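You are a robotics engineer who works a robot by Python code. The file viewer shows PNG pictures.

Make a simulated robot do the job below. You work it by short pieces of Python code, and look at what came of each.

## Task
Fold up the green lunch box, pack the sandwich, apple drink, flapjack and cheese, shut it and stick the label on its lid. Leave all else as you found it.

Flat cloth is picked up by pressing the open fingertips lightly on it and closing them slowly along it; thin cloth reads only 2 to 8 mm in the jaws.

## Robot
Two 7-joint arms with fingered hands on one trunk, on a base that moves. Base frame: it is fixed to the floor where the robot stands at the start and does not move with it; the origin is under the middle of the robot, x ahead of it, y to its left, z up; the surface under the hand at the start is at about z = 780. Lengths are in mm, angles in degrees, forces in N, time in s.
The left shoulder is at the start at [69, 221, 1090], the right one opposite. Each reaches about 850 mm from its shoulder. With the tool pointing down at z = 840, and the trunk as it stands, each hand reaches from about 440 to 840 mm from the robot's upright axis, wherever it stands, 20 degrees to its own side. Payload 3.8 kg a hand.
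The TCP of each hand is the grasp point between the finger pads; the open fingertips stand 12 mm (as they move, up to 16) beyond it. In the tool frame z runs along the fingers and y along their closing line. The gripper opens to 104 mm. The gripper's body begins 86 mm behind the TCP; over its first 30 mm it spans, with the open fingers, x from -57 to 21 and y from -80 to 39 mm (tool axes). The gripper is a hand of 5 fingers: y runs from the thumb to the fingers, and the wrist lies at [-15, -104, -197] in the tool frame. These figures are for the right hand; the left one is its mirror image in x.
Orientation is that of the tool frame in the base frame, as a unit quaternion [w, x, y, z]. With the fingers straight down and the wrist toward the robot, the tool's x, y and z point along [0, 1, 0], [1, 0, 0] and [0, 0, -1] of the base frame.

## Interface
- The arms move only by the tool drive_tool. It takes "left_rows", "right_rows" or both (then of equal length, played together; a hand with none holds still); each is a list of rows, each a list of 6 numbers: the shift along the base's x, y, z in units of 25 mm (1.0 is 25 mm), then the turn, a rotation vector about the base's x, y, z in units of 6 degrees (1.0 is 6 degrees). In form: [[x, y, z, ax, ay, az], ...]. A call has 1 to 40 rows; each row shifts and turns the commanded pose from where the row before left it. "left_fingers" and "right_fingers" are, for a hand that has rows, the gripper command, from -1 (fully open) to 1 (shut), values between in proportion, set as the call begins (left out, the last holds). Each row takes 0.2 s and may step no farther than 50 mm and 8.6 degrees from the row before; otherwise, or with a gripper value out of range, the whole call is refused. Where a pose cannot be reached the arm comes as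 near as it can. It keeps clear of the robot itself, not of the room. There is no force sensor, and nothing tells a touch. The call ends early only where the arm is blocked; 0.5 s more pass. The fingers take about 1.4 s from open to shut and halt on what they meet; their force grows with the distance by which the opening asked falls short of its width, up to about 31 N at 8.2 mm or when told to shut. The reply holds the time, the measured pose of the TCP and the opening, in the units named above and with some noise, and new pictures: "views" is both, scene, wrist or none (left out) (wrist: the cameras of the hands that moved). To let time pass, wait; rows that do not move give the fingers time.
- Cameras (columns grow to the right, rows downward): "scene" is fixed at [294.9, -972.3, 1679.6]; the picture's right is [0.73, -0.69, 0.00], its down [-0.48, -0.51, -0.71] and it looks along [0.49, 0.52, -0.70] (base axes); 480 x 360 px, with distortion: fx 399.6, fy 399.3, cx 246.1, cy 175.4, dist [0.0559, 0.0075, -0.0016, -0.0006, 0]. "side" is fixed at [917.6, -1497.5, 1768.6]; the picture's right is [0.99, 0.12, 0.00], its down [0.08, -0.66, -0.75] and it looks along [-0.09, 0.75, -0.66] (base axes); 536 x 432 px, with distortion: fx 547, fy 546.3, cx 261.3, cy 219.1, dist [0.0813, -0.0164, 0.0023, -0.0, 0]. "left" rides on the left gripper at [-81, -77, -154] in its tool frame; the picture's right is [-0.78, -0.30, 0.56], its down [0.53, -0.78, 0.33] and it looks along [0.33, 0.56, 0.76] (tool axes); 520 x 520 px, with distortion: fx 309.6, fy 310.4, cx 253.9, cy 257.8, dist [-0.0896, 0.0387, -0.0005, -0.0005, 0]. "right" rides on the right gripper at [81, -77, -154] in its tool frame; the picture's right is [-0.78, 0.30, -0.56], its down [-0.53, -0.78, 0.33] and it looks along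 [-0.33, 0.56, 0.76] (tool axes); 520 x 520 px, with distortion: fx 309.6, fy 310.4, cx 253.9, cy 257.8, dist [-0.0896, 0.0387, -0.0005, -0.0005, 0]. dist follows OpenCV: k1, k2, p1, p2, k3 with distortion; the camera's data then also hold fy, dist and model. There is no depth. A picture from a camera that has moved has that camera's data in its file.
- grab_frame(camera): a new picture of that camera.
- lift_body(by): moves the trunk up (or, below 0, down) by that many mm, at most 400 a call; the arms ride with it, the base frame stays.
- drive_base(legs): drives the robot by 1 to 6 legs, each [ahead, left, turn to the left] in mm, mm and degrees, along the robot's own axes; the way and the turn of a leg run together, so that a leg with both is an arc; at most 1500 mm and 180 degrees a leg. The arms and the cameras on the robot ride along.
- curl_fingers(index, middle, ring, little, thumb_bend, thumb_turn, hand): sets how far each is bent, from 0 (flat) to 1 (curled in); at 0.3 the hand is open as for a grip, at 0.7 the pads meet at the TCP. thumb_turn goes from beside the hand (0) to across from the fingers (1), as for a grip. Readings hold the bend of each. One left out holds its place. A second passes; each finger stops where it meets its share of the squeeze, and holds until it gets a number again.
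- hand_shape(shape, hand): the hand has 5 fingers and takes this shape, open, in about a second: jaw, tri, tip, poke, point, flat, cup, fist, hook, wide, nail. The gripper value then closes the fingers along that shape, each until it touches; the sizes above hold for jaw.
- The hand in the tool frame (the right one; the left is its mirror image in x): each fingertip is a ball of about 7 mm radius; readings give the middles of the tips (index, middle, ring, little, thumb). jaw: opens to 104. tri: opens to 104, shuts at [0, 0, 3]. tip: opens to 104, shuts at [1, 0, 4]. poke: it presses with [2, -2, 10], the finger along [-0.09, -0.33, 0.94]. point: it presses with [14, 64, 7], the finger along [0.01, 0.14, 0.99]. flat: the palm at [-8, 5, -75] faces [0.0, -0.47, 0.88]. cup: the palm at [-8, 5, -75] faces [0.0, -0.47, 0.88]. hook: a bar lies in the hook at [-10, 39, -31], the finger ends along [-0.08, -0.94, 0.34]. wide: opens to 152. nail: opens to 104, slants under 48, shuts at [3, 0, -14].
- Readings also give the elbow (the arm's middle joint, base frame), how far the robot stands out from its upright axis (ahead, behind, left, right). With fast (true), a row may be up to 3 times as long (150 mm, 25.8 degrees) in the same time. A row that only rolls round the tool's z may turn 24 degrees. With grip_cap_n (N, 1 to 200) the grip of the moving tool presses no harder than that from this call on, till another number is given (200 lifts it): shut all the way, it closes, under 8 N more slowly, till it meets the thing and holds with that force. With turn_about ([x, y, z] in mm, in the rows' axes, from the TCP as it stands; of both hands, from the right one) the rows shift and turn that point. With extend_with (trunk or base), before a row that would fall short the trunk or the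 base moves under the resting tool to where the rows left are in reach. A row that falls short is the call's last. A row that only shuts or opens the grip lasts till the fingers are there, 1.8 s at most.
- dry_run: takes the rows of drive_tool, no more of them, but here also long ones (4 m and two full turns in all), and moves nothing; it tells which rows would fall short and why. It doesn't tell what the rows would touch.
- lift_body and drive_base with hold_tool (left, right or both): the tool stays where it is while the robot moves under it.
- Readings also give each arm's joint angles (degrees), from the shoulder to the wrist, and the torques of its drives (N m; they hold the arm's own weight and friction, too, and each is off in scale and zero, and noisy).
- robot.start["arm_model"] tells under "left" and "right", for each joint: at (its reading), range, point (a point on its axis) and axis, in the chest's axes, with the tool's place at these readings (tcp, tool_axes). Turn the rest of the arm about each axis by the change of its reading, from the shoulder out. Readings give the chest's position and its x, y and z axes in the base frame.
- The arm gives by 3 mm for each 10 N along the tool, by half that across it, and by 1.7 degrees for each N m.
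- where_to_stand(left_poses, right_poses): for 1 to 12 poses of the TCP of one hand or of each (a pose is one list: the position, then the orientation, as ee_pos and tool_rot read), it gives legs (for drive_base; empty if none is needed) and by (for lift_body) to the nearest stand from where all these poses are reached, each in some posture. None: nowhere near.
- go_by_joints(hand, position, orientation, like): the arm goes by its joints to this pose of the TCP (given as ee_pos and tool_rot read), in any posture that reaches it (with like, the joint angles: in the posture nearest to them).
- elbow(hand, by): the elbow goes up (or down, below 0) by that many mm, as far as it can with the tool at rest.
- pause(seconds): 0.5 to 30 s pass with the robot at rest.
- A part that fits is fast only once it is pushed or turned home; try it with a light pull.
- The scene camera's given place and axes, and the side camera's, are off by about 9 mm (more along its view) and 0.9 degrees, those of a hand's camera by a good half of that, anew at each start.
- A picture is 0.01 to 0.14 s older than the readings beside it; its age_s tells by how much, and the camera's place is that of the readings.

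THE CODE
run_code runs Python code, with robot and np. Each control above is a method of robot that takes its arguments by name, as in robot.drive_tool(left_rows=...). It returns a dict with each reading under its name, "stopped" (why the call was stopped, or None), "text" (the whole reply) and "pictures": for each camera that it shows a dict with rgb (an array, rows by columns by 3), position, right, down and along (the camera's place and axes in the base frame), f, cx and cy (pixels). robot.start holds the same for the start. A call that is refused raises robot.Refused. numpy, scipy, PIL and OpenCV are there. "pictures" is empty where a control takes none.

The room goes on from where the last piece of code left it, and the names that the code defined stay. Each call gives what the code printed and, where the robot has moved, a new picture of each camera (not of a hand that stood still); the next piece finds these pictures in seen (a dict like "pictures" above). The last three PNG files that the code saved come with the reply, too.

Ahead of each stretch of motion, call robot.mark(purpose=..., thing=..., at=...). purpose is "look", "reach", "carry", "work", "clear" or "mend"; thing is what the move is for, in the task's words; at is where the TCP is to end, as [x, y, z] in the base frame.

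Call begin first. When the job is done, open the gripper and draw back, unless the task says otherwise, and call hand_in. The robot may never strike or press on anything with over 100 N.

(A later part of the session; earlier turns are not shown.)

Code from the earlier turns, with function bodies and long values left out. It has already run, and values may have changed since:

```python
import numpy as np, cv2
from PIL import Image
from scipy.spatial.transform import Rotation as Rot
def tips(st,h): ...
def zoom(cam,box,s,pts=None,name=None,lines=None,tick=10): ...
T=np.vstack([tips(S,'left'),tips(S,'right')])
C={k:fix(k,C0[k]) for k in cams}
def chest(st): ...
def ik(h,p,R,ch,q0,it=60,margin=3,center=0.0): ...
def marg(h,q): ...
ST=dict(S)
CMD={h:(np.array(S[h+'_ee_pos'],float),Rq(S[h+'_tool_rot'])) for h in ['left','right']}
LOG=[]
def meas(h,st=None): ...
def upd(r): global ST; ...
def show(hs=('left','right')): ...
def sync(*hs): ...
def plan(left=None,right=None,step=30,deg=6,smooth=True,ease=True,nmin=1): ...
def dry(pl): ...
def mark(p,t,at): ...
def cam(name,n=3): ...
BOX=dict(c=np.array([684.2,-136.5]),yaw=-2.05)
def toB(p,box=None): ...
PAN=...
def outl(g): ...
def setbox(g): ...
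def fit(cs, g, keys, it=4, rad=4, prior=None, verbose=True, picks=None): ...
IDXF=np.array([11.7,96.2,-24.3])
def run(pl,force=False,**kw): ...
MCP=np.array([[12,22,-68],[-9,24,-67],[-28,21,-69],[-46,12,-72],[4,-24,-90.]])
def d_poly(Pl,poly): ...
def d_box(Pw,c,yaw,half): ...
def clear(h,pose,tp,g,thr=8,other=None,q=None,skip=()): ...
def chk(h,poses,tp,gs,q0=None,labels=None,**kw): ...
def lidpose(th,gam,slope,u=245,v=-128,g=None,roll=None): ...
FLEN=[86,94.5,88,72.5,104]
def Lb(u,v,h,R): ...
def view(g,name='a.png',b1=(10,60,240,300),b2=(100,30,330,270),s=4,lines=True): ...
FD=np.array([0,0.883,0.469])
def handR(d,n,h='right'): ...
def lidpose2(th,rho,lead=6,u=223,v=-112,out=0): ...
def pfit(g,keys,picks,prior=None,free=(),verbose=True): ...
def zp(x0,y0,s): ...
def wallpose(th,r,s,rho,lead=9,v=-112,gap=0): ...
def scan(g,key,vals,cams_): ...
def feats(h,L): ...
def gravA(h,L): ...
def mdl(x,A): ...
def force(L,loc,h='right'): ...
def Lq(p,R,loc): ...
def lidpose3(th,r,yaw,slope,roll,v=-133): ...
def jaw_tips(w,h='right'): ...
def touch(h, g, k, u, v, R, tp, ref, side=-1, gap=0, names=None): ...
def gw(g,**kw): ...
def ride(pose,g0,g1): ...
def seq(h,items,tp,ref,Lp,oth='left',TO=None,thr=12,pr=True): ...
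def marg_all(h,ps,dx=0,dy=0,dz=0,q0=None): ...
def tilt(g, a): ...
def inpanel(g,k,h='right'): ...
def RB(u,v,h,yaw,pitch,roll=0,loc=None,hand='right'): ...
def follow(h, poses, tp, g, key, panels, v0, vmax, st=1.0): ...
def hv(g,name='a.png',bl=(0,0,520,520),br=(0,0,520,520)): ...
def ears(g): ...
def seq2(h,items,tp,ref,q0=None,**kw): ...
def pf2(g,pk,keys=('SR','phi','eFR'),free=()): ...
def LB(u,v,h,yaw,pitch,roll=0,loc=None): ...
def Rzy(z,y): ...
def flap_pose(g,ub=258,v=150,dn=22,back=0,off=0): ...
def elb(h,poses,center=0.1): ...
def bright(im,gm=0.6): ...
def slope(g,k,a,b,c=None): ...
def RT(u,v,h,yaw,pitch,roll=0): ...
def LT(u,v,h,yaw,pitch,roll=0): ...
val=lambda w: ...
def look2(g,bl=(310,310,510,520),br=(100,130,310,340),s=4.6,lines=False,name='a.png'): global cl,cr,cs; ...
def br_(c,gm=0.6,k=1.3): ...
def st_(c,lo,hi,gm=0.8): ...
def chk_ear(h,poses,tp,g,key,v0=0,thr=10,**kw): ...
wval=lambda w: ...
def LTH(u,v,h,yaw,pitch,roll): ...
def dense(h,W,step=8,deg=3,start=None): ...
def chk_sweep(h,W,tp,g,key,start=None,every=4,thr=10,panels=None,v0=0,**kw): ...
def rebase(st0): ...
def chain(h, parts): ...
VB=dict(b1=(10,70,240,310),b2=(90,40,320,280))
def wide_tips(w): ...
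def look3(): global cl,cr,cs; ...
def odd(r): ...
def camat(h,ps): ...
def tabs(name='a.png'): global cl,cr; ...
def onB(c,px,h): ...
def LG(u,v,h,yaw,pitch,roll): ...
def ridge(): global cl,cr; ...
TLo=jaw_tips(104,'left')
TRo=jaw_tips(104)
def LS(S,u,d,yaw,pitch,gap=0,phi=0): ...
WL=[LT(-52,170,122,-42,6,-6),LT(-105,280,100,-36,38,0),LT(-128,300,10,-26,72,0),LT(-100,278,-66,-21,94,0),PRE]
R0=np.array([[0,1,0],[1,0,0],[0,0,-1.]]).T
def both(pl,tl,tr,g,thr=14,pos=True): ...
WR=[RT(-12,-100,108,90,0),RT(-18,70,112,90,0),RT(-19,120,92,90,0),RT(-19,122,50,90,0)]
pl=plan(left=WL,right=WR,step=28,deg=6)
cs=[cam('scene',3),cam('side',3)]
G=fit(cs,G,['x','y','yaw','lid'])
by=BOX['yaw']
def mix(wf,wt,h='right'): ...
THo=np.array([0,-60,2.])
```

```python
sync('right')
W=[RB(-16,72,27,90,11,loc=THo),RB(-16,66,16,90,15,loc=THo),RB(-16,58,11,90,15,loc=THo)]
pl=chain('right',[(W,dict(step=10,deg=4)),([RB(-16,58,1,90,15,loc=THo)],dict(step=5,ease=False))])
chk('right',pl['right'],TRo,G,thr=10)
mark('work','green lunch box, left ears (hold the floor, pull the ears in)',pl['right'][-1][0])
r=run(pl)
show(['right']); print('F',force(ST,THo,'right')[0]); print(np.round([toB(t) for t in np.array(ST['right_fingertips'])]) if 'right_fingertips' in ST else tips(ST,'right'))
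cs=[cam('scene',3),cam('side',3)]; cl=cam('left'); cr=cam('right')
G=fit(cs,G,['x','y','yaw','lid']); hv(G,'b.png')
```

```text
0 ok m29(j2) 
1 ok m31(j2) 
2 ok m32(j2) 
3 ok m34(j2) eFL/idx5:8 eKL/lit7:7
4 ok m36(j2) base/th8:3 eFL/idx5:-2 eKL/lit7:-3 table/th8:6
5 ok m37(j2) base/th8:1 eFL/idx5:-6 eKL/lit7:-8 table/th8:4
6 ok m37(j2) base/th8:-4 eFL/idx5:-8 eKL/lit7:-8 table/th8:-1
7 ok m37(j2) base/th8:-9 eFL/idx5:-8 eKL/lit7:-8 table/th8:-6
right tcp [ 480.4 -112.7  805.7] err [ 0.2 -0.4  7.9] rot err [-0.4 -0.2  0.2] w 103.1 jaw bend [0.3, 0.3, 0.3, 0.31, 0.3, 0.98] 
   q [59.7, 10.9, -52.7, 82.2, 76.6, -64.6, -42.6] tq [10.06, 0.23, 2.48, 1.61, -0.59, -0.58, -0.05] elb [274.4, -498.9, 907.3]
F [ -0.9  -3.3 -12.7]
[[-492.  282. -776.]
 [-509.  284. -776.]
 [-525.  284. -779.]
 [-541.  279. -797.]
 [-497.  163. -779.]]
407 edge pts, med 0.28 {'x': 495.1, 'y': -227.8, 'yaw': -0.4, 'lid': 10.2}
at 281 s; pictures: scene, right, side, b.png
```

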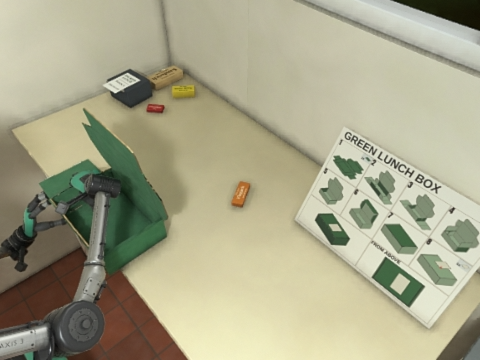

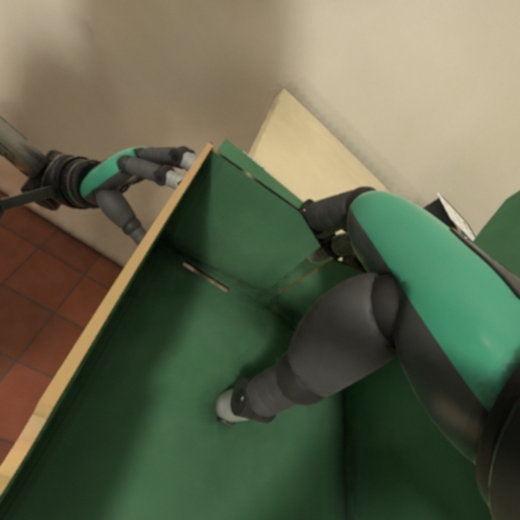

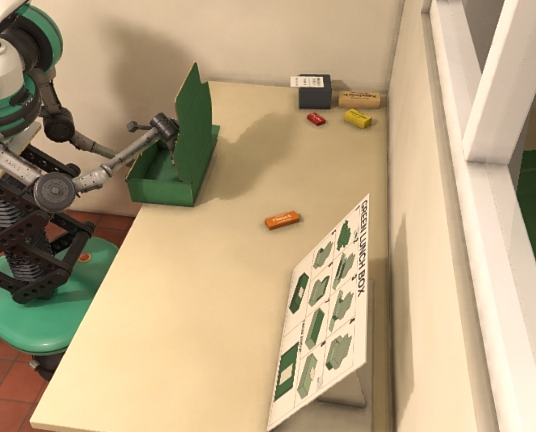

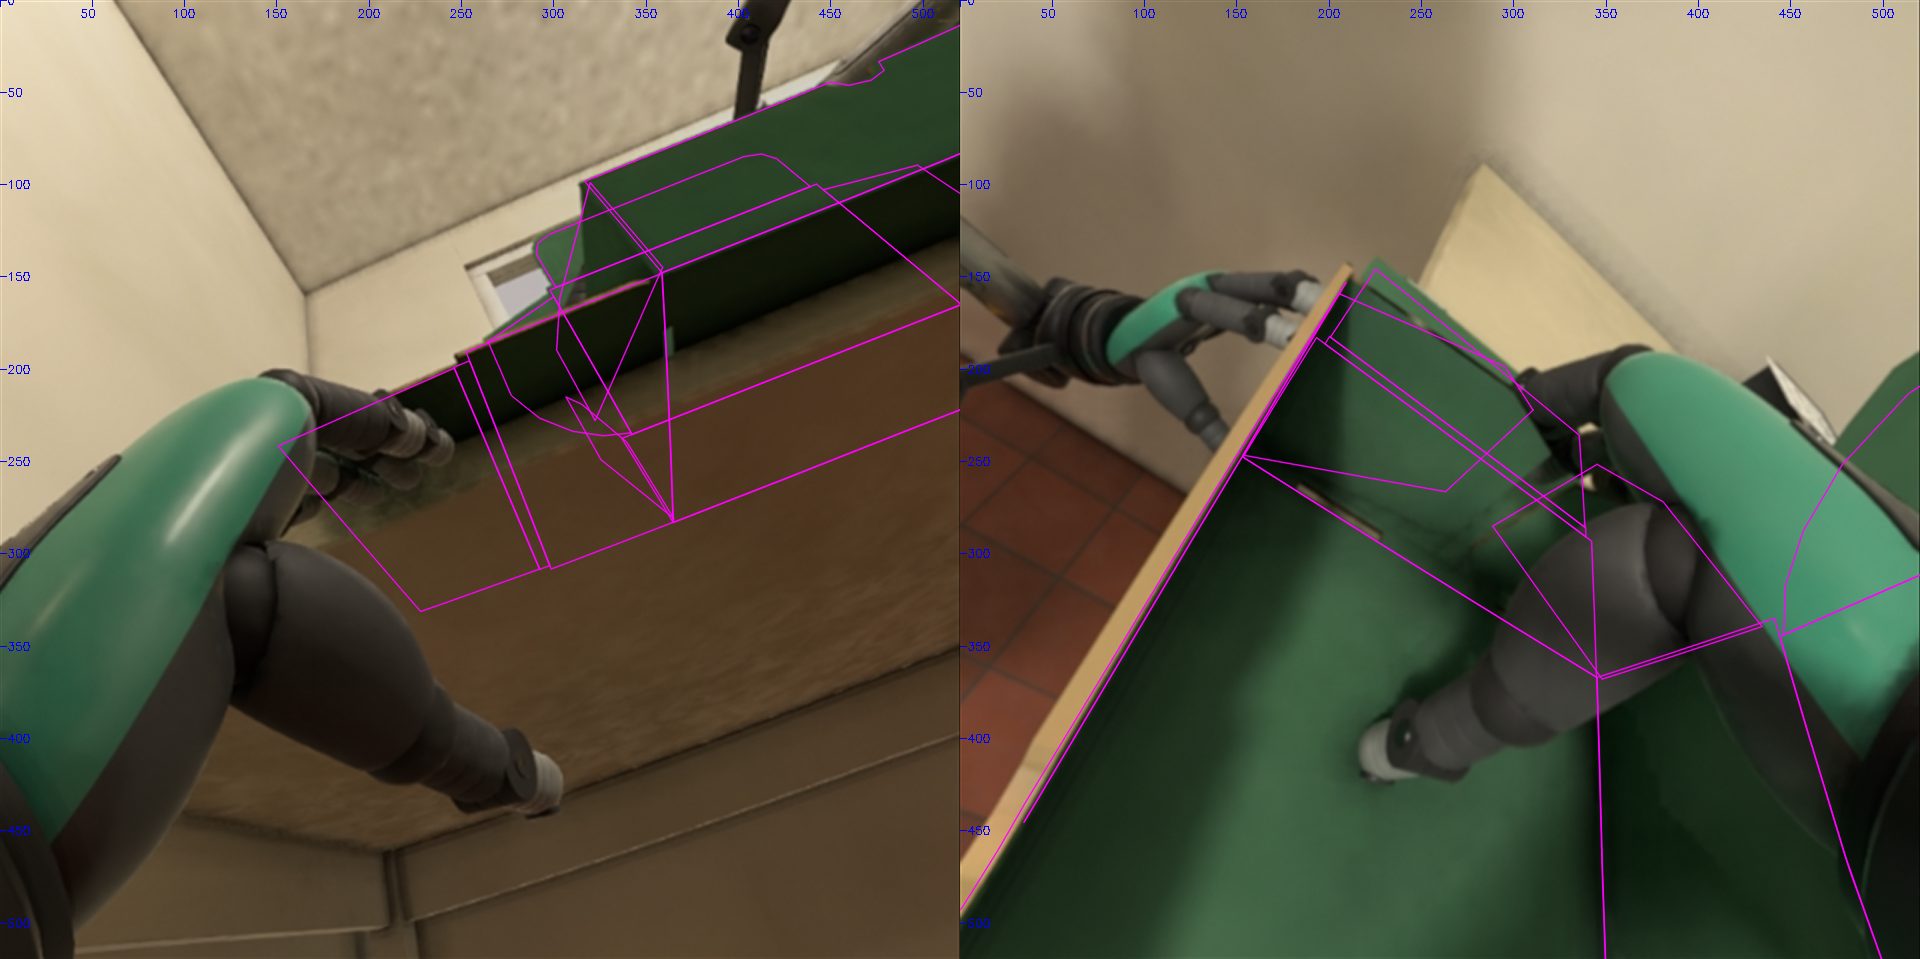

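```python
r=upd(robot.curl_fingers(index=0.7,middle=0.7,ring=0.7,little=0.7,hand='right'))
print(r['text'].split('\n')[0]); show(['right']); print('F',force(ST,THo,'right')[0]); print(np.round([toB(t) for t in tips(ST,'right')]), ST['right_fingertips'])
cs=[cam('scene',3),cam('side',3)]; cl=cam('left'); cr=cam('right',6)
G=fit(cs,G,['x','y','yaw','lid']); G.update(eFL=98,eKL=98); hv(G,'b.png'); view(G,'a.png',**VB)
```

```text
clock: 284.4
right tcp [ 481.8 -114.5  805. ] err [ 1.6 -2.2  7.2] rot err [-1.2 -0.3  0.2] w 102.6 fingers bend [0.3, 0.66, 0.68, 0.46, 0.38, 0.98] 
   q [60.0, 11.0, -52.8, 82.0, 76.4, -65.0, -42.5] tq [9.63, -2.22, 2.04, 2.31, 0.3, -0.13, 0.08] elb [277.4, -499.6, 909.9]
F [ -2.2   1.1 -12.7]
[[-22. 169.  37.]
 [ -3. 126.  24.]
 [ 14. 122.  27.]
 [ 28. 150.  45.]
 [-14.  56.  10.]] [[7.0, 57.0, 2.5], [-11.1, 11.6, 5.1], [-28.6, 8.8, 0.5], [-42.9, 40.0, -10.1], [-0.2, -59.1, 1.2]]
407 edge pts, med 0.26 {'x': 495.0, 'y': -227.7, 'yaw': -0.4, 'lid': 10.4}
at 285 s; pictures: scene, right, side, b.png, a.png
```

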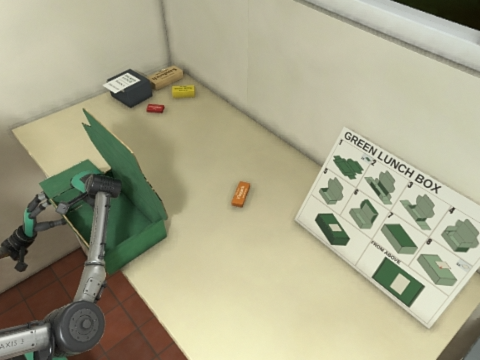

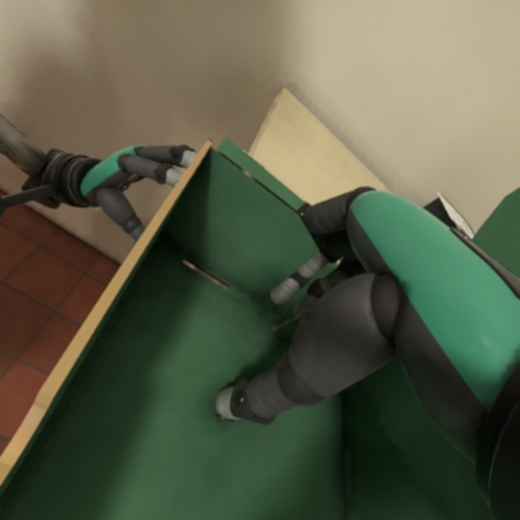

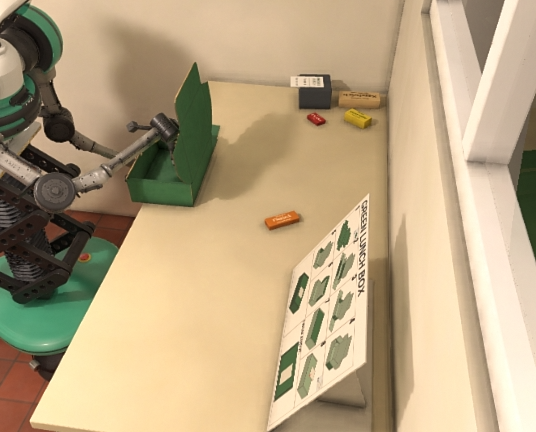

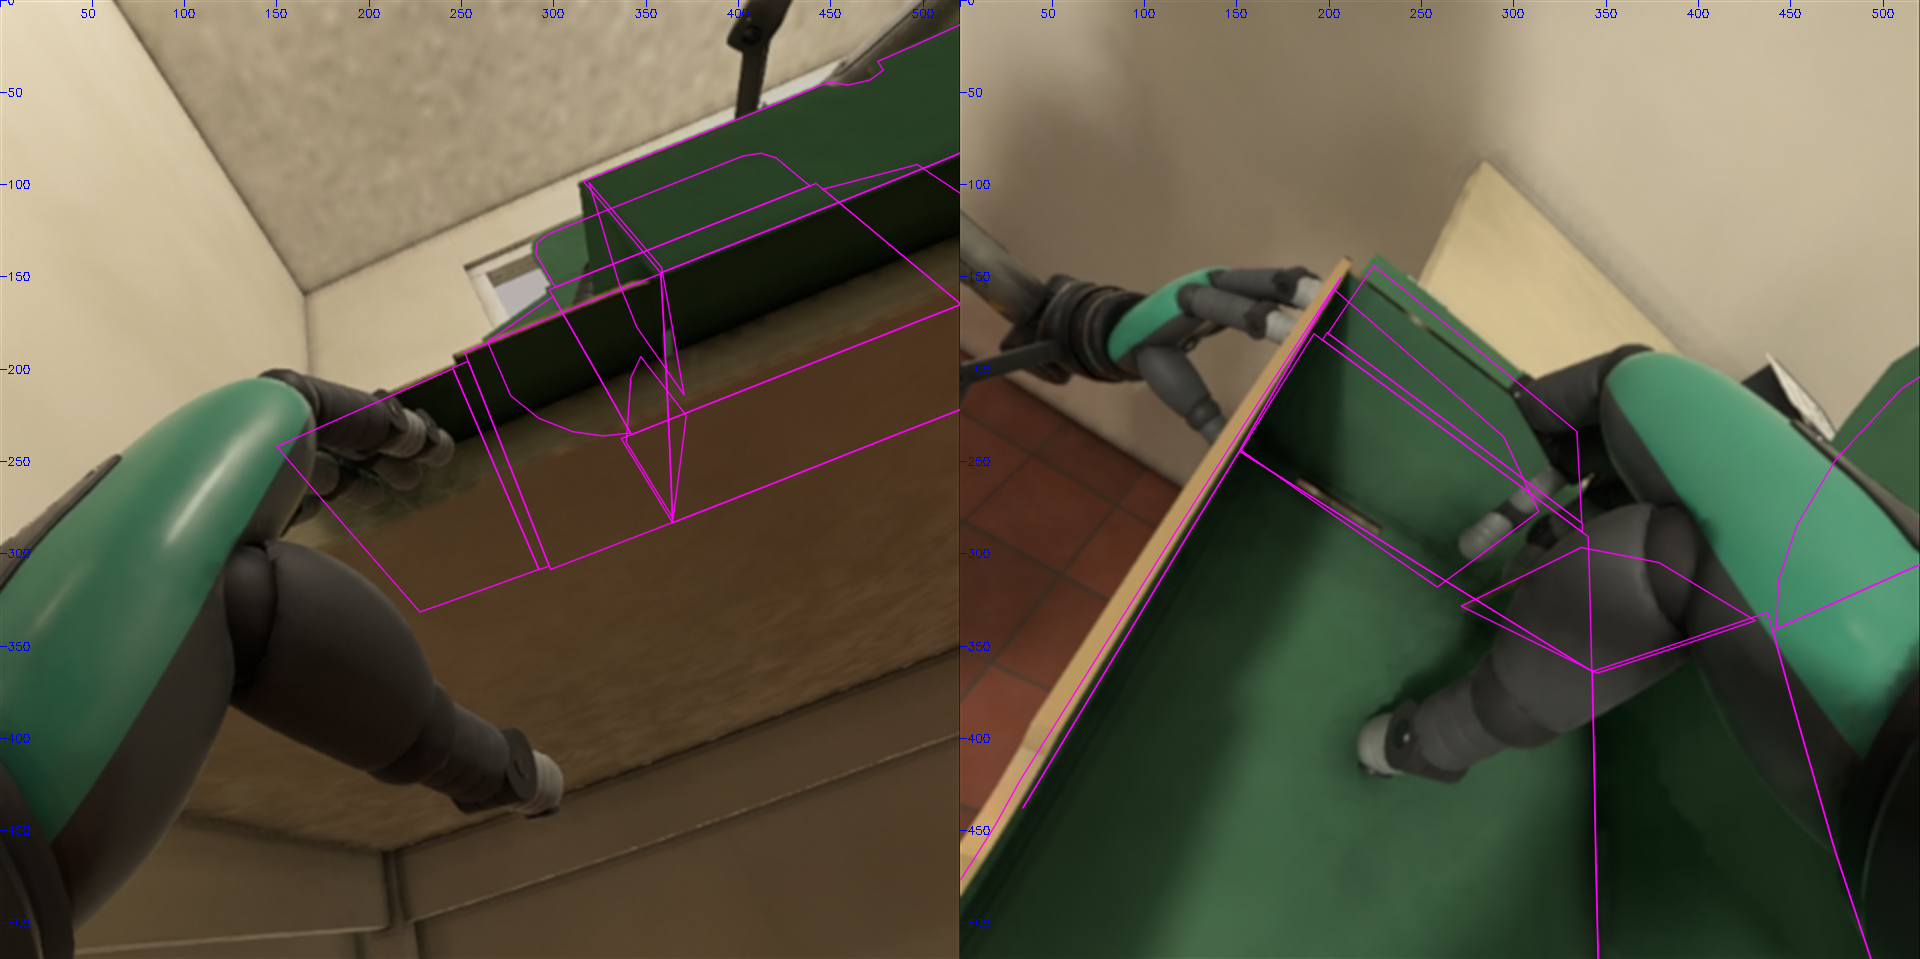

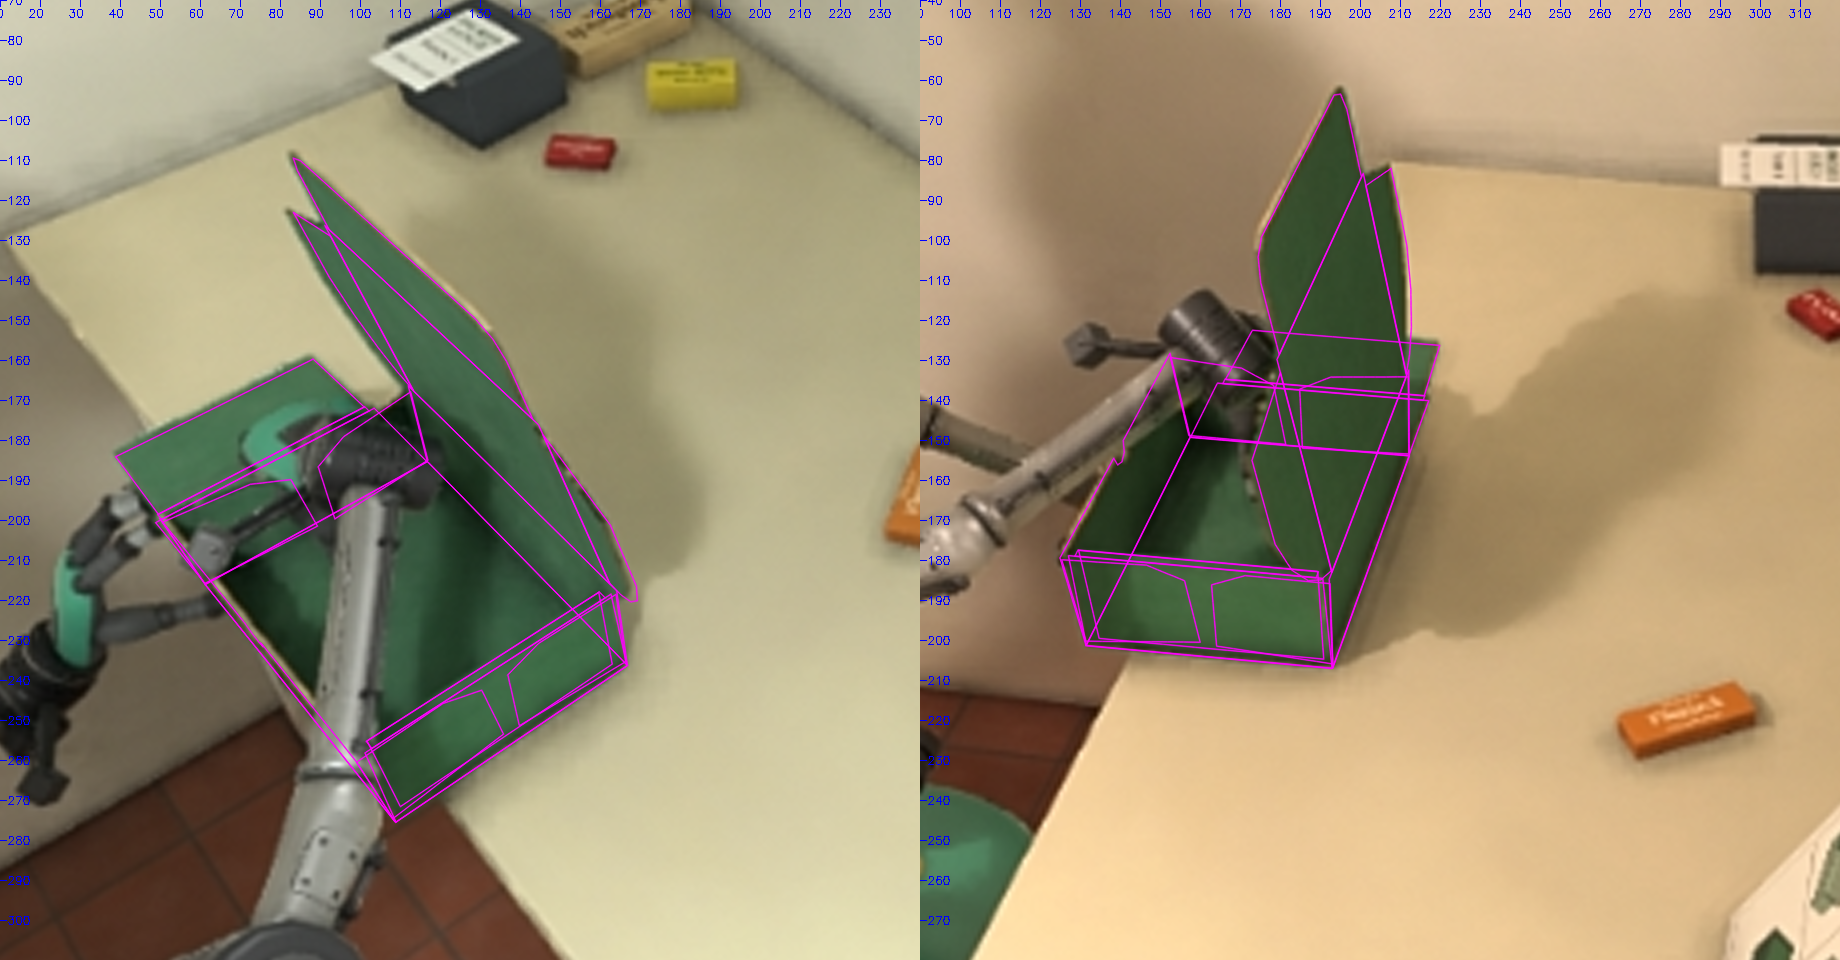

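```python
cr=cam('right',16); cl=cam('left',10)
g_=gw(G,eFL=77,eKL=80)
a=zoom(st_(cr,5,150,0.75),(150,120,400,370),3.8,tick=10); b=zoom(st_(cr,5,150,0.75),(150,120,400,370),3.8,tick=10,lines=outl(g_))
Image.fromarray(np.hstack([a,b])).save('a.png')
a=zoom(st_(cl,5,150,0.75),(230,60,400,230),5.6,tick=10); b=zoom(st_(cl,5,150,0.75),(230,60,400,230),5.6,tick=10,lines=outl(g_))
Image.fromarray(np.hstack([a,b])).save('b.png')
print(MCP,FLEN,FD if np.size(FD)<60 else 'FD', IDXF if np.size(IDXF)<200 else 'IDXF')
D=[]
for L in LOG:
    for h in ('left','right'):
        try:
            D.append((L[h+'_shape'],h,L[h+'_bend'],L[h+'_fingertips']))
        except Exception: pass
seen_=set()
for s_,h,b,t in D:
    for i in range(4):
        key=(i,round(b[i]*25))
        if key not in seen_ and (b[i]>0.7 or s_=='fingers'): seen_.add(key); print(s_,h,i,b[i],t[i])
```

```text
[[ 12.  22. -68.]
 [ -9.  24. -67.]
 [-28.  21. -69.]
 [-46.  12. -72.]
 [  4. -24. -90.]] [86, 94.5, 88, 72.5, 104] [0.  0.9 0.5] [ 11.7  96.2 -24.3]
poke left 1 0.92 [8.9, -4.9, -45.3]
poke left 2 0.92 [24.9, -6.9, -50.7]
poke left 3 0.93 [37.6, -9.1, -57.0]
poke left 0 0.71 [-3.5, -0.7, 2.2]
poke left 2 0.95 [25.1, -7.0, -55.0]
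poke left 3 0.96 [37.3, -8.8, -60.9]
nail right 1 0.9 [-9.0, -4.1, -41.8]
fingers right 0 0.01 [10.5, 95.8, -24.8]
fingers right 1 0.0 [-9.5, 106.6, -20.7]
fingers right 2 0.0 [-33.1, 98.0, -23.8]
fingers right 3 0.0 [-54.7, 75.1, -36.4]
fingers right 0 0.17 [10.4, 75.9, -6.0]
fingers right 1 0.05 [-11.2, 98.7, -12.9]
fingers right 3 0.11 [-51.0, 70.3, -30.3]
fingers right 0 0.05 [11.1, 92.1, -20.6]
fingers right 2 0.05 [-32.4, 92.9, -19.1]
fingers right 3 0.03 [-51.4, 74.4, -34.8]
fingers right 3 0.09 [-50.9, 71.0, -31.2]
jaw left 3 0.71 [43.3, 6.4, -11.3]
jaw left 1 0.71 [10.8, 5.5, 2.3]
jaw left 2 0.71 [27.3, 6.0, 0.0]
fingers right 0 0.28 [7.3, 62.3, 1.9]
fingers right 1 0.26 [-11.1, 64.9, 5.3]
fingers right 2 0.34 [-28.0, 53.8, 1.1]
fingers right 3 0.36 [-39.3, 52.6, -17.2]
fingers right 1 0.21 [-10.6, 74.5, 0.8]
fingers right 2 0.21 [-28.6, 72.2, -4.8]
fingers right 3 0.31 [-41.3, 56.0, -19.1]
fingers right 0 0.5 [5.4, 29.7, 6.6]
fingers right 1 0.51 [-10.8, 29.7, 5.1]
fingers right 2 0.54 [-27.9, 27.3, 1.7]
fingers right 3 0.61 [-45.2, 19.6, -12.0]
fingers right 0 0.3 [7.0, 57.0, 2.5]
fingers right 1 0.66 [-11.1, 11.6, 5.1]
fingers right 2 0.68 [-28.6, 8.8, 0.5]
fingers right 3 0.46 [-42.9, 40.0, -10.1]
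at 285 s; pictures: a.png, b.png
```

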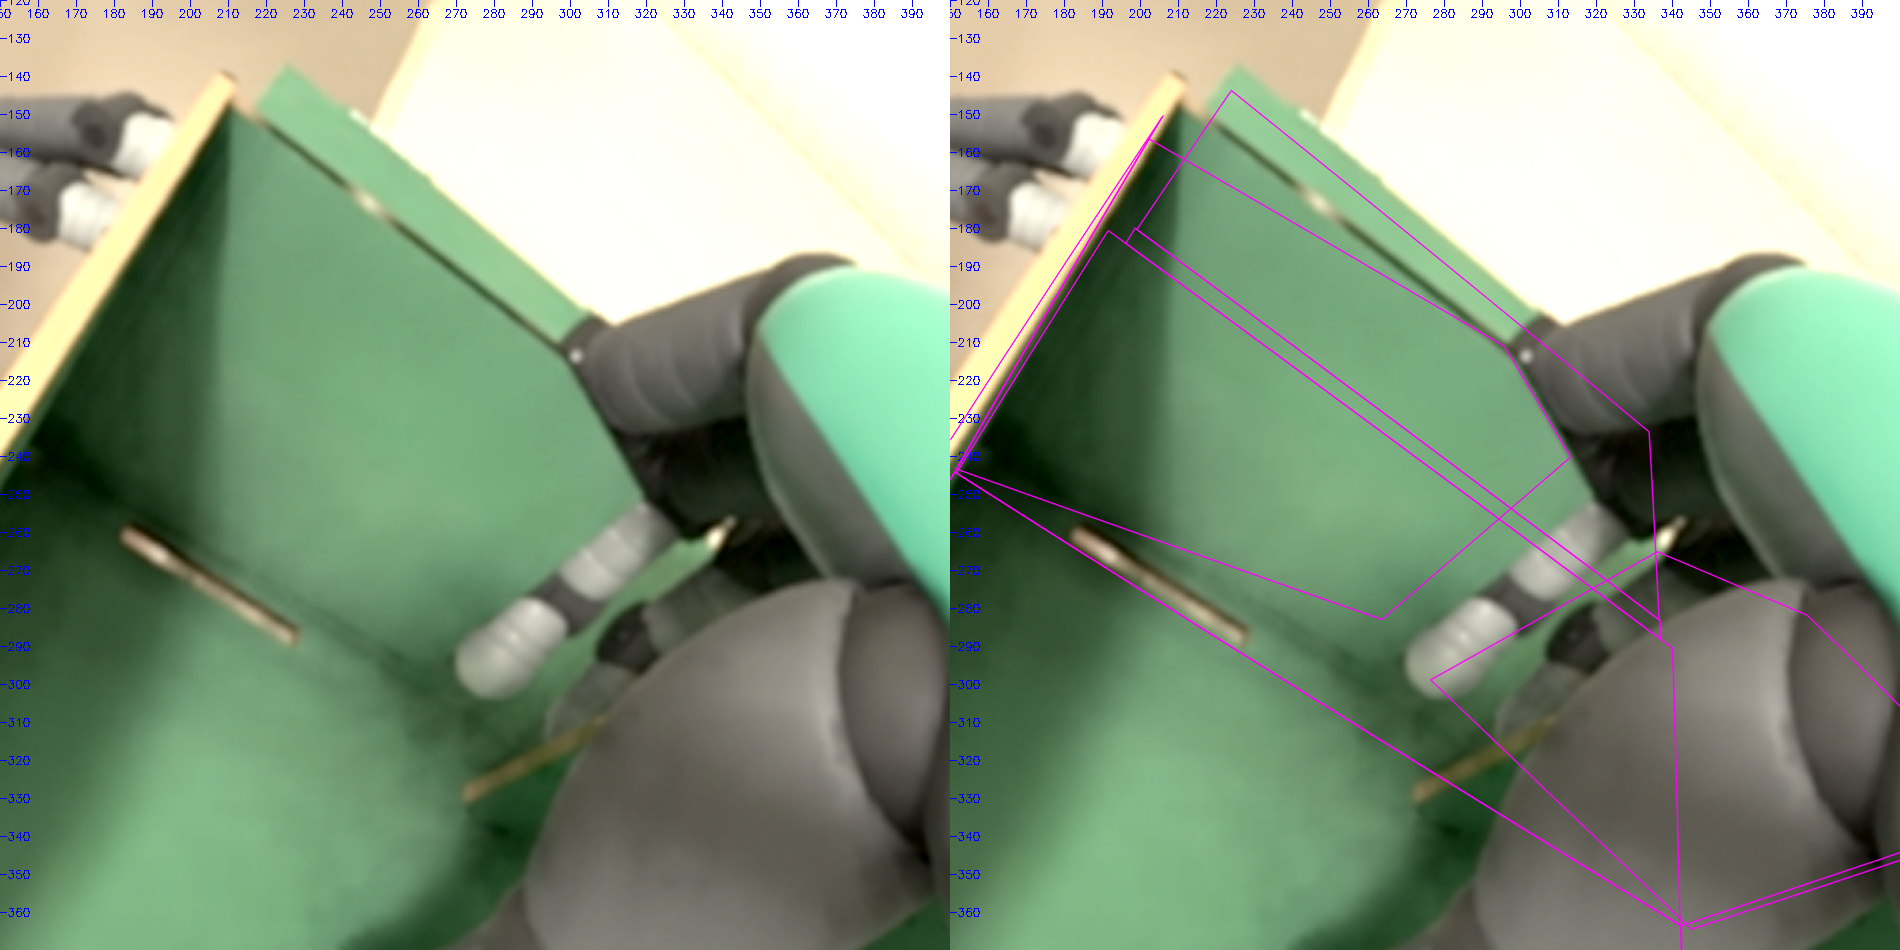

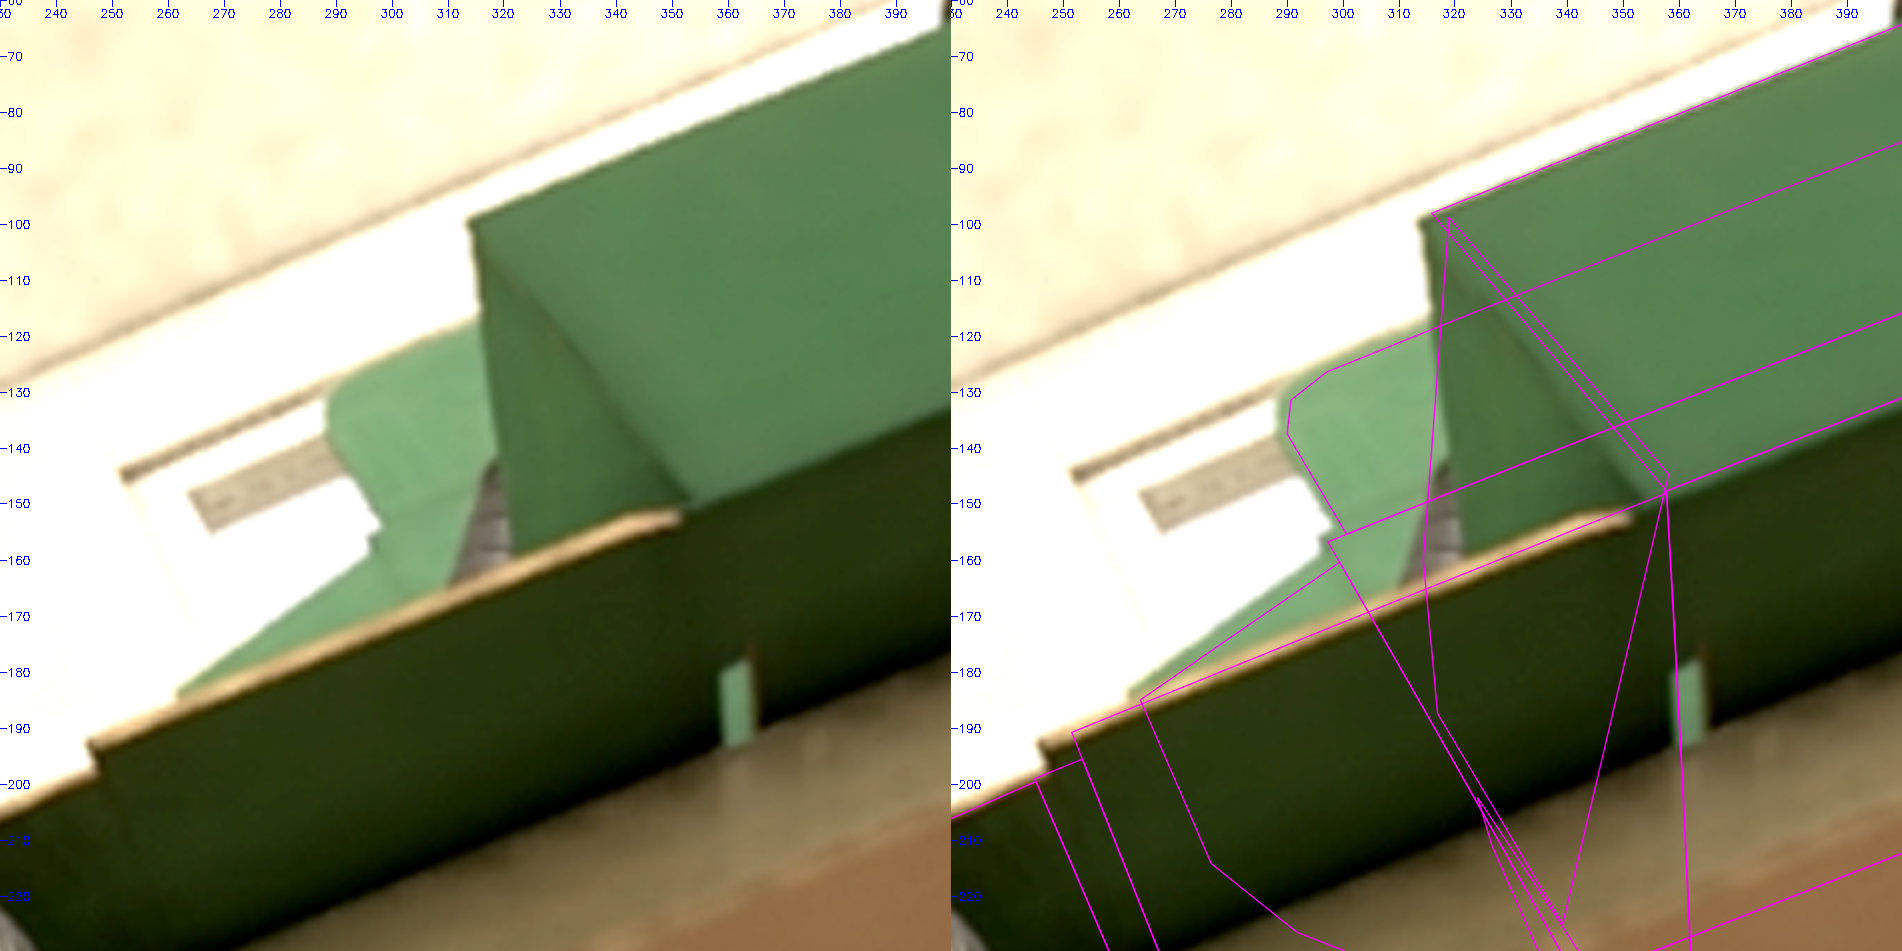

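```python
mark('mend','green lunch box, left front ear',CMD['right'][0])
r=upd(robot.curl_fingers(index=0.26,middle=0.43,hand='right'))
print(ST['right_bend'],np.round([toB(t) for t in tips(ST,'right')]).tolist())
r=run(plan(right=[RB(-16,58,1,93.5,15,loc=THo)],deg=2,ease=False))
print(ST['right_bend'],np.round([toB(t) for t in tips(ST,'right')]).tolist())
cr=cam('right',6); a=zoom(st_(cr,5,150,0.75),(150,120,400,370),3.8,tick=10); Image.fromarray(a).save('a.png')
show(['right']); print('F',force(ST,THo,'right')[0])
```

```text
[0.26, 0.43, 0.68, 0.49, 0.38, 0.98] [[-20.0, 175.0, 42.0], [-2.0, 152.0, 29.0], [14.0, 121.0, 30.0], [29.0, 144.0, 45.0], [-13.0, 55.0, 12.0]]
[0.28, 0.43, 0.7, 0.49, 0.38, 0.98] [[-29.0, 172.0, 39.0], [-8.0, 153.0, 28.0], [9.0, 120.0, 29.0], [23.0, 146.0, 45.0], [-15.0, 56.0, 11.0]]
right tcp [ 478.7 -116.2  805.7] err [ 2.  -3.9  7.9] rot err [-1.  -0.1  0.2] w 104.9 fingers bend [0.28, 0.43, 0.7, 0.49, 0.38, 0.98] 
   q [60.7, 10.2, -52.5, 80.0, 79.1, -67.2, -46.5] tq [9.31, -2.88, 1.71, 2.0, 0.16, 0.01, -0.08] elb [274.0, -496.3, 913.0]
F [ -0.9   2.4 -14.7]
at 288 s; pictures: scene, right, side, a.png
```

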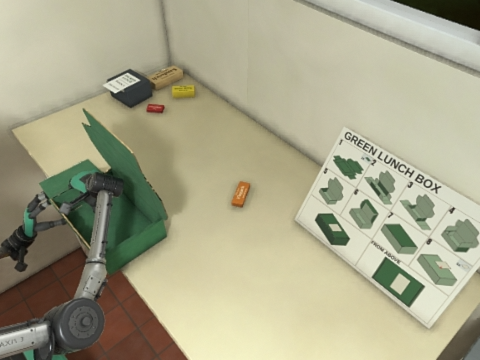

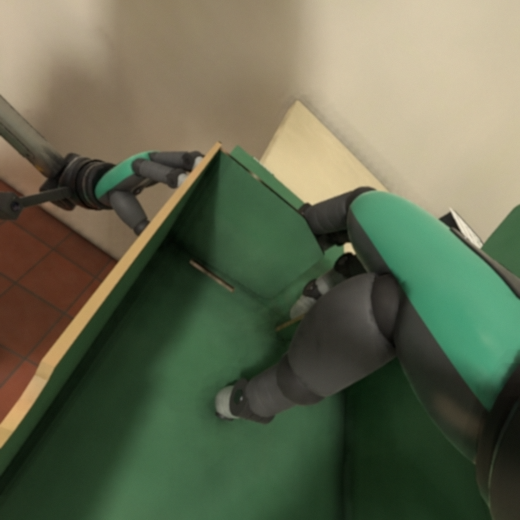

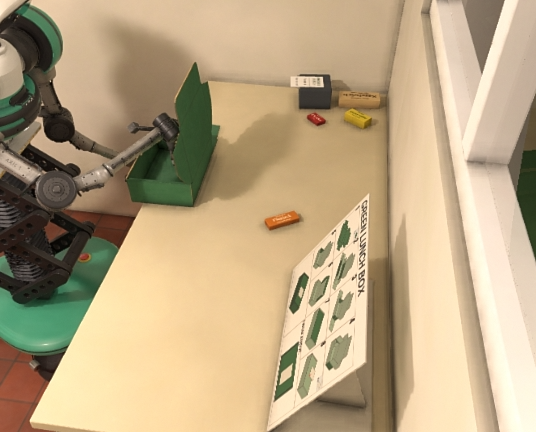

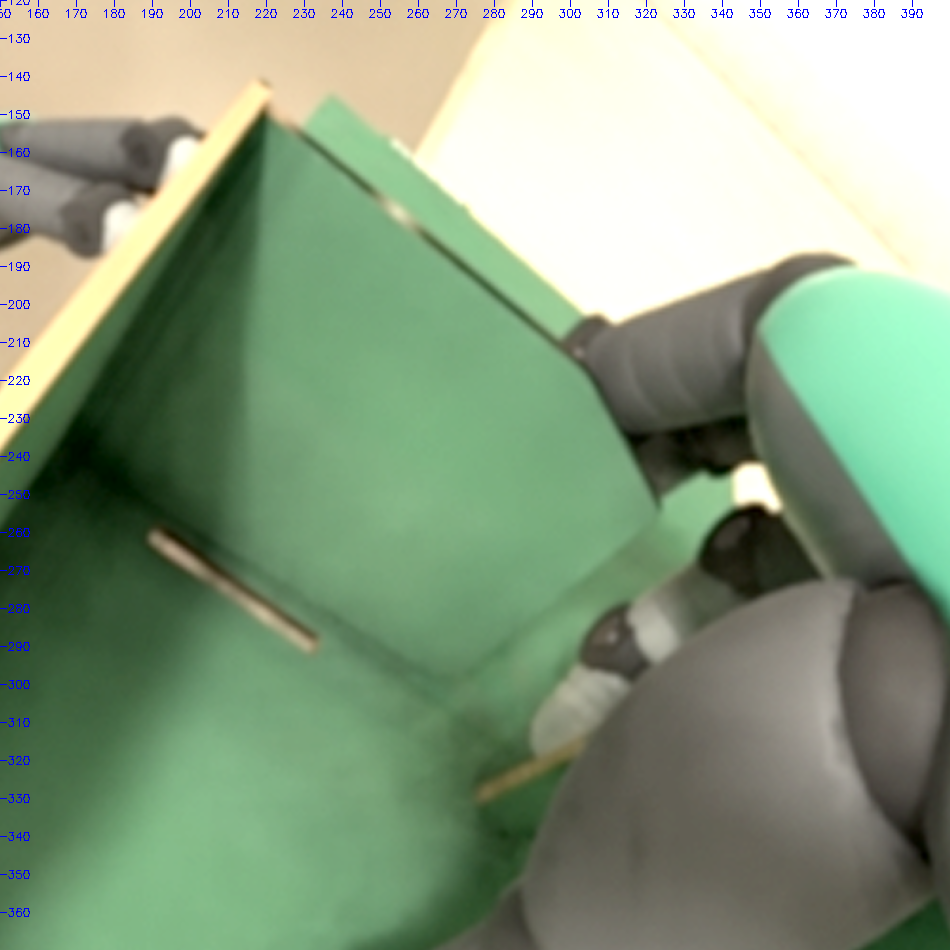

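```python
r=upd(robot.curl_fingers(middle=0.7,hand='right'))
print(ST['right_bend'],np.round([toB(t) for t in tips(ST,'right')]).tolist())
cr=cam('right',6); a=zoom(st_(cr,5,150,0.75),(150,120,400,370),3.8,tick=10)
if ST['right_bend'][1]>0.62:
    r=upd(robot.curl_fingers(index=0.62,little=0.62,hand='right'))
    print(ST['right_bend'],np.round([toB(t) for t in tips(ST,'right')]).tolist())
cr=cam('right',6); b=zoom(st_(cr,5,150,0.75),(150,120,400,370),3.8,tick=10); Image.fromarray(np.hstack([a,b])).save('a.png')
show(['right']); print('F',force(ST,THo,'right')[0])
```

```text
[0.27, 0.72, 0.69, 0.49, 0.38, 0.99] [[-27.0, 173.0, 41.0], [-7.0, 115.0, 23.0], [10.0, 121.0, 29.0], [23.0, 146.0, 44.0], [-15.0, 56.0, 11.0]]
[0.44, 0.7, 0.7, 0.61, 0.38, 1.0] [[-27.0, 147.0, 27.0], [-7.0, 119.0, 23.0], [10.0, 121.0, 29.0], [24.0, 131.0, 43.0], [-15.0, 56.0, 12.0]]
right tcp [ 478.4 -116.2  805.4] err [ 1.7 -3.9  7.6] rot err [-1.  -0.2  0.2] w 79.1 fingers bend [0.44, 0.7, 0.7, 0.61, 0.38, 1.0] 
   q [60.6, 10.3, -52.5, 80.2, 79.0, -67.1, -46.6] tq [9.15, -2.45, 2.52, 2.65, 0.37, 0.24, 0.03] elb [280.6, -498.6, 910.3]
F [ -1.5   2.7 -12.7]
at 292 s; pictures: scene, right, side, a.png
```

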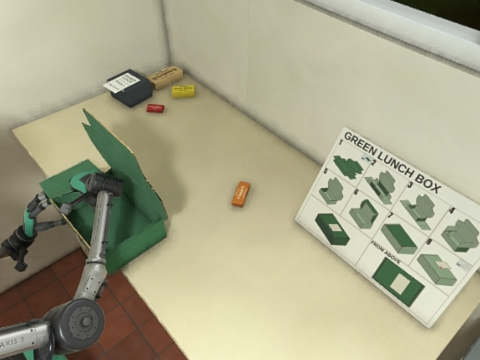

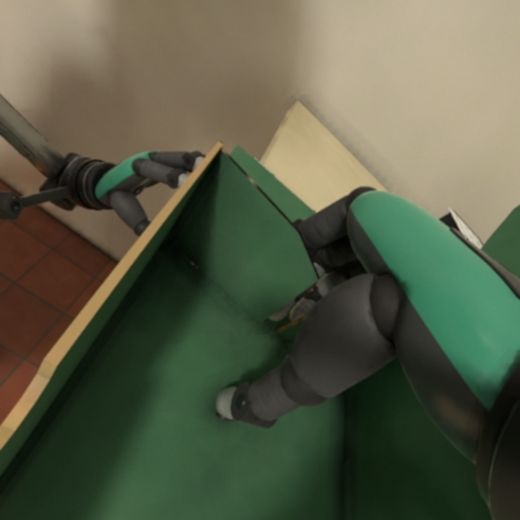

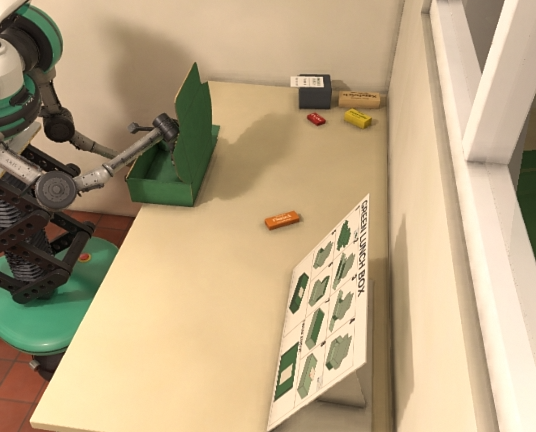

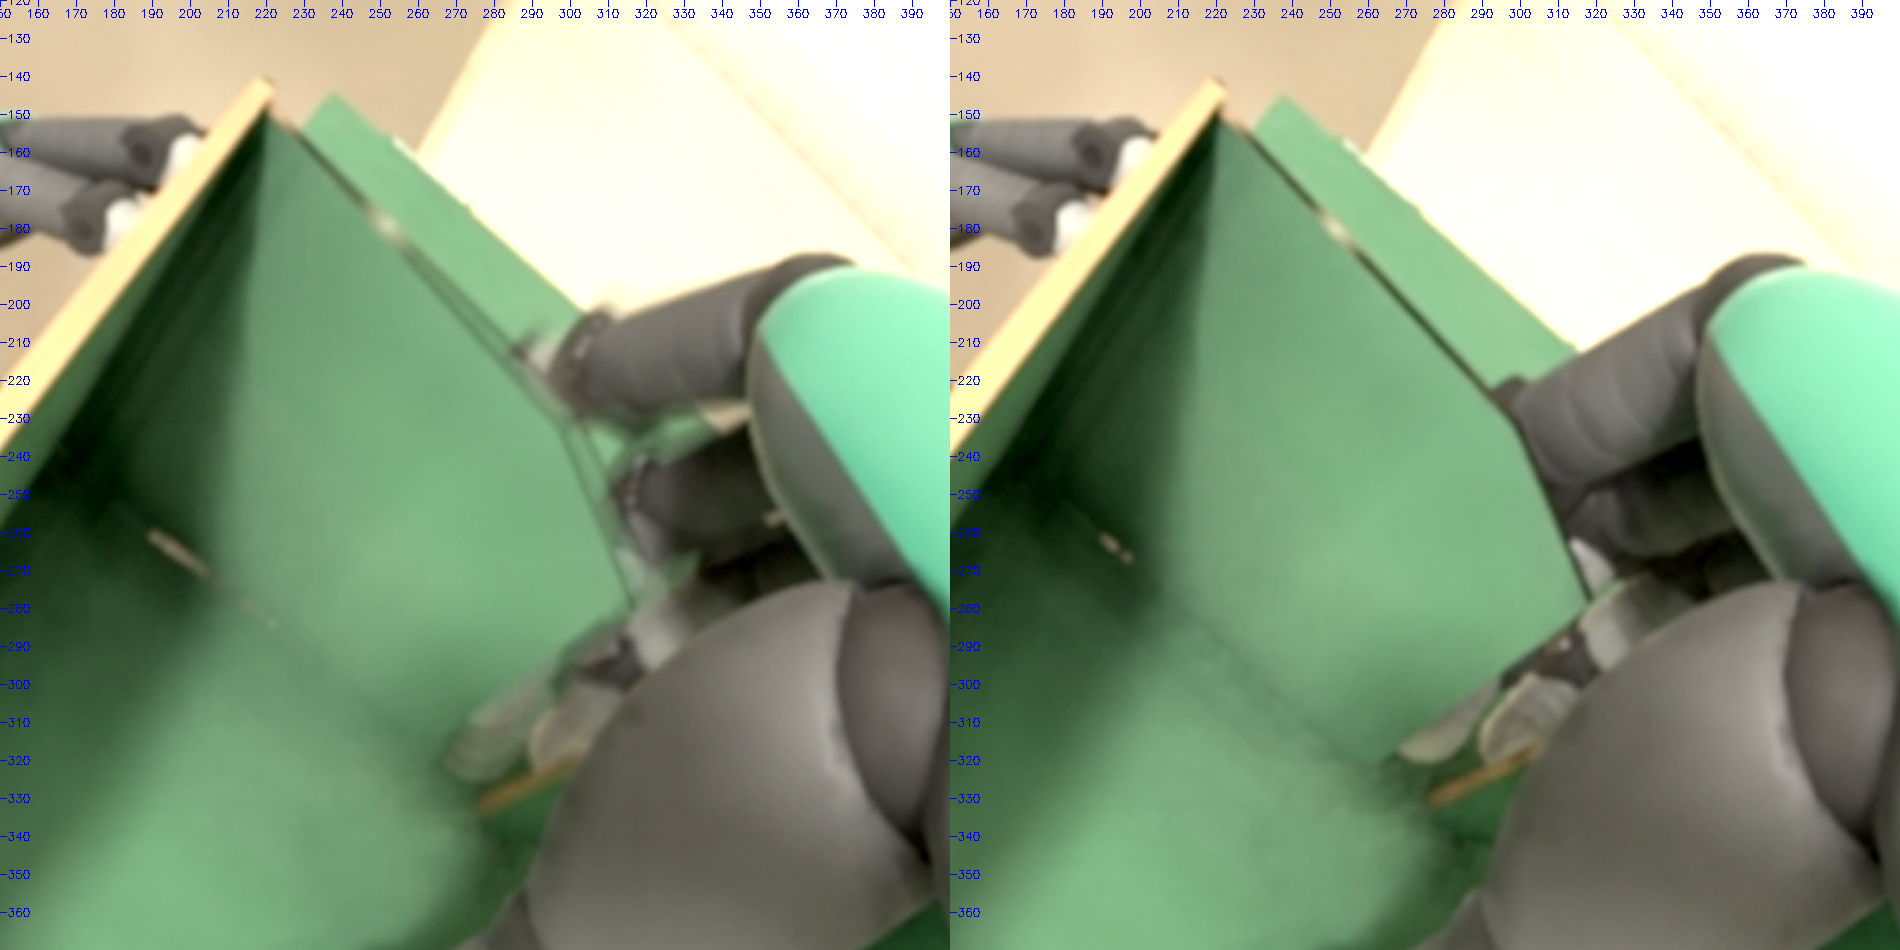

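```python
cs=[cam('scene',3),cam('side',3)]
G=fit(cs,G,['x','y','yaw','lid']); G.update(eFL=101,eKL=101); setbox(G); by=BOX['yaw']
TRn=np.array(ST['right_fingertips']); TLn=np.array(ST['left_fingertips'])
pm,Rm=meas('right'); th_w=pm+Rm@TRn[4]
def about(pose,pt,dR): return (pt+dR@(pose[0]-pt),dR@pose[1])
ax=CMD['right'][1]@np.array([1,0,0.])
for dp in (0,12):
    dR=Rot.from_rotvec(-ax*np.radians(dp)).as_matrix(); ps=about((pm,Rm),th_w,dR)
    print(dp,np.round([toB(ps[0]+ps[1]@t) for t in TRn]).tolist())
    for S_ in (40,50,60,66): print('  ',S_,clear('right',ps,TRn,gw(G,SL=S_),thr=12,skip=('base','table')))
SEQ=[(0,-63,258,-20,98),(15,-62,260,-26,92),(30,-59,264,-40,82),(50,-50,268,-60,68),(62,-42,270,-71,60)]
WLs=[LS(*s) for s in SEQ]
chk('left',WLs,TLo,[gw(G,SL=s[0]) for s in SEQ],thr=15,other=('right',ps,TRn))
print(follow('left',dense('left',WLs,step=15,deg=5),TLo,G,'SL',['SL','IL'],0,100))
```

```text
414 edge pts, med 0.29 {'x': 495.1, 'y': -227.5, 'yaw': -0.4, 'lid': 10.4}
0 [[-27.0, 147.0, 27.0], [-6.0, 118.0, 23.0], [10.0, 121.0, 29.0], [24.0, 130.0, 43.0], [-15.0, 56.0, 12.0]]
   40 eFL/mid8:-3 eKL/ring8:-2 SL/idx8:1
   50 eFL/mid8:-3 eKL/ring8:-2 SL/idx8:-5
   60 eFL/mid8:-3 eKL/ring8:-2 SL/idx7:-7
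   66 eFL/mid8:-3 eKL/ring8:-2 SL/idx6:-8 tL/idx4:8
12 [[-26.0, 142.0, 45.0], [-6.0, 115.0, 36.0], [10.0, 116.0, 41.0], [25.0, 122.0, 57.0], [-15.0, 56.0, 12.0]]
   40 eFL/mid8:-5 eKL/ring8:-6
   50 eFL/mid8:-5 eKL/ring8:-6 SL/idx8:11
   60 eFL/mid8:-5 eKL/ring8:-6 SL/idx8:4
   66 eFL/mid8:-5 eKL/ring8:-6 SL/idx8:-1
0 ok m14(j2) tL/idx8:15 IL/mid7:1 table/ring8:9
1 ok m13(j2) IL/mid7:1
2 ok m21(j2) IL/idx8:0
3 ok m28(j6) IL/idx8:0
4 ok m25(j6) IL/idx8:0
['2[IL mid7 -75,253,-9 d0]', '10[IL mid7 -74,255,-11 d2]', '16[IL mid7 -74,258,-11 d2]', '21[IL idx8 -74,241,-10 d2]', '25[IL idx8 -75,244,-10 d1]', '29[IL idx8 -75,246,-10 d1]', '33[IL idx8 -74,248,-9 d1]', '38[IL idx8 -73,250,-11 d2]', '42[IL idx8 -73,253,-10 d2]', '46[IL idx8 -72,255,-10 d2]', '49[IL idx8 -72,259,-9 d0]', '53[IL idx8 -71,261,-9 d0]', '58[IL idx8 -69,263,-10 d2]', '62[IL idx8 -65,266,-9 d0]']
at 292 s; pictures: none, as the robot has not moved
```

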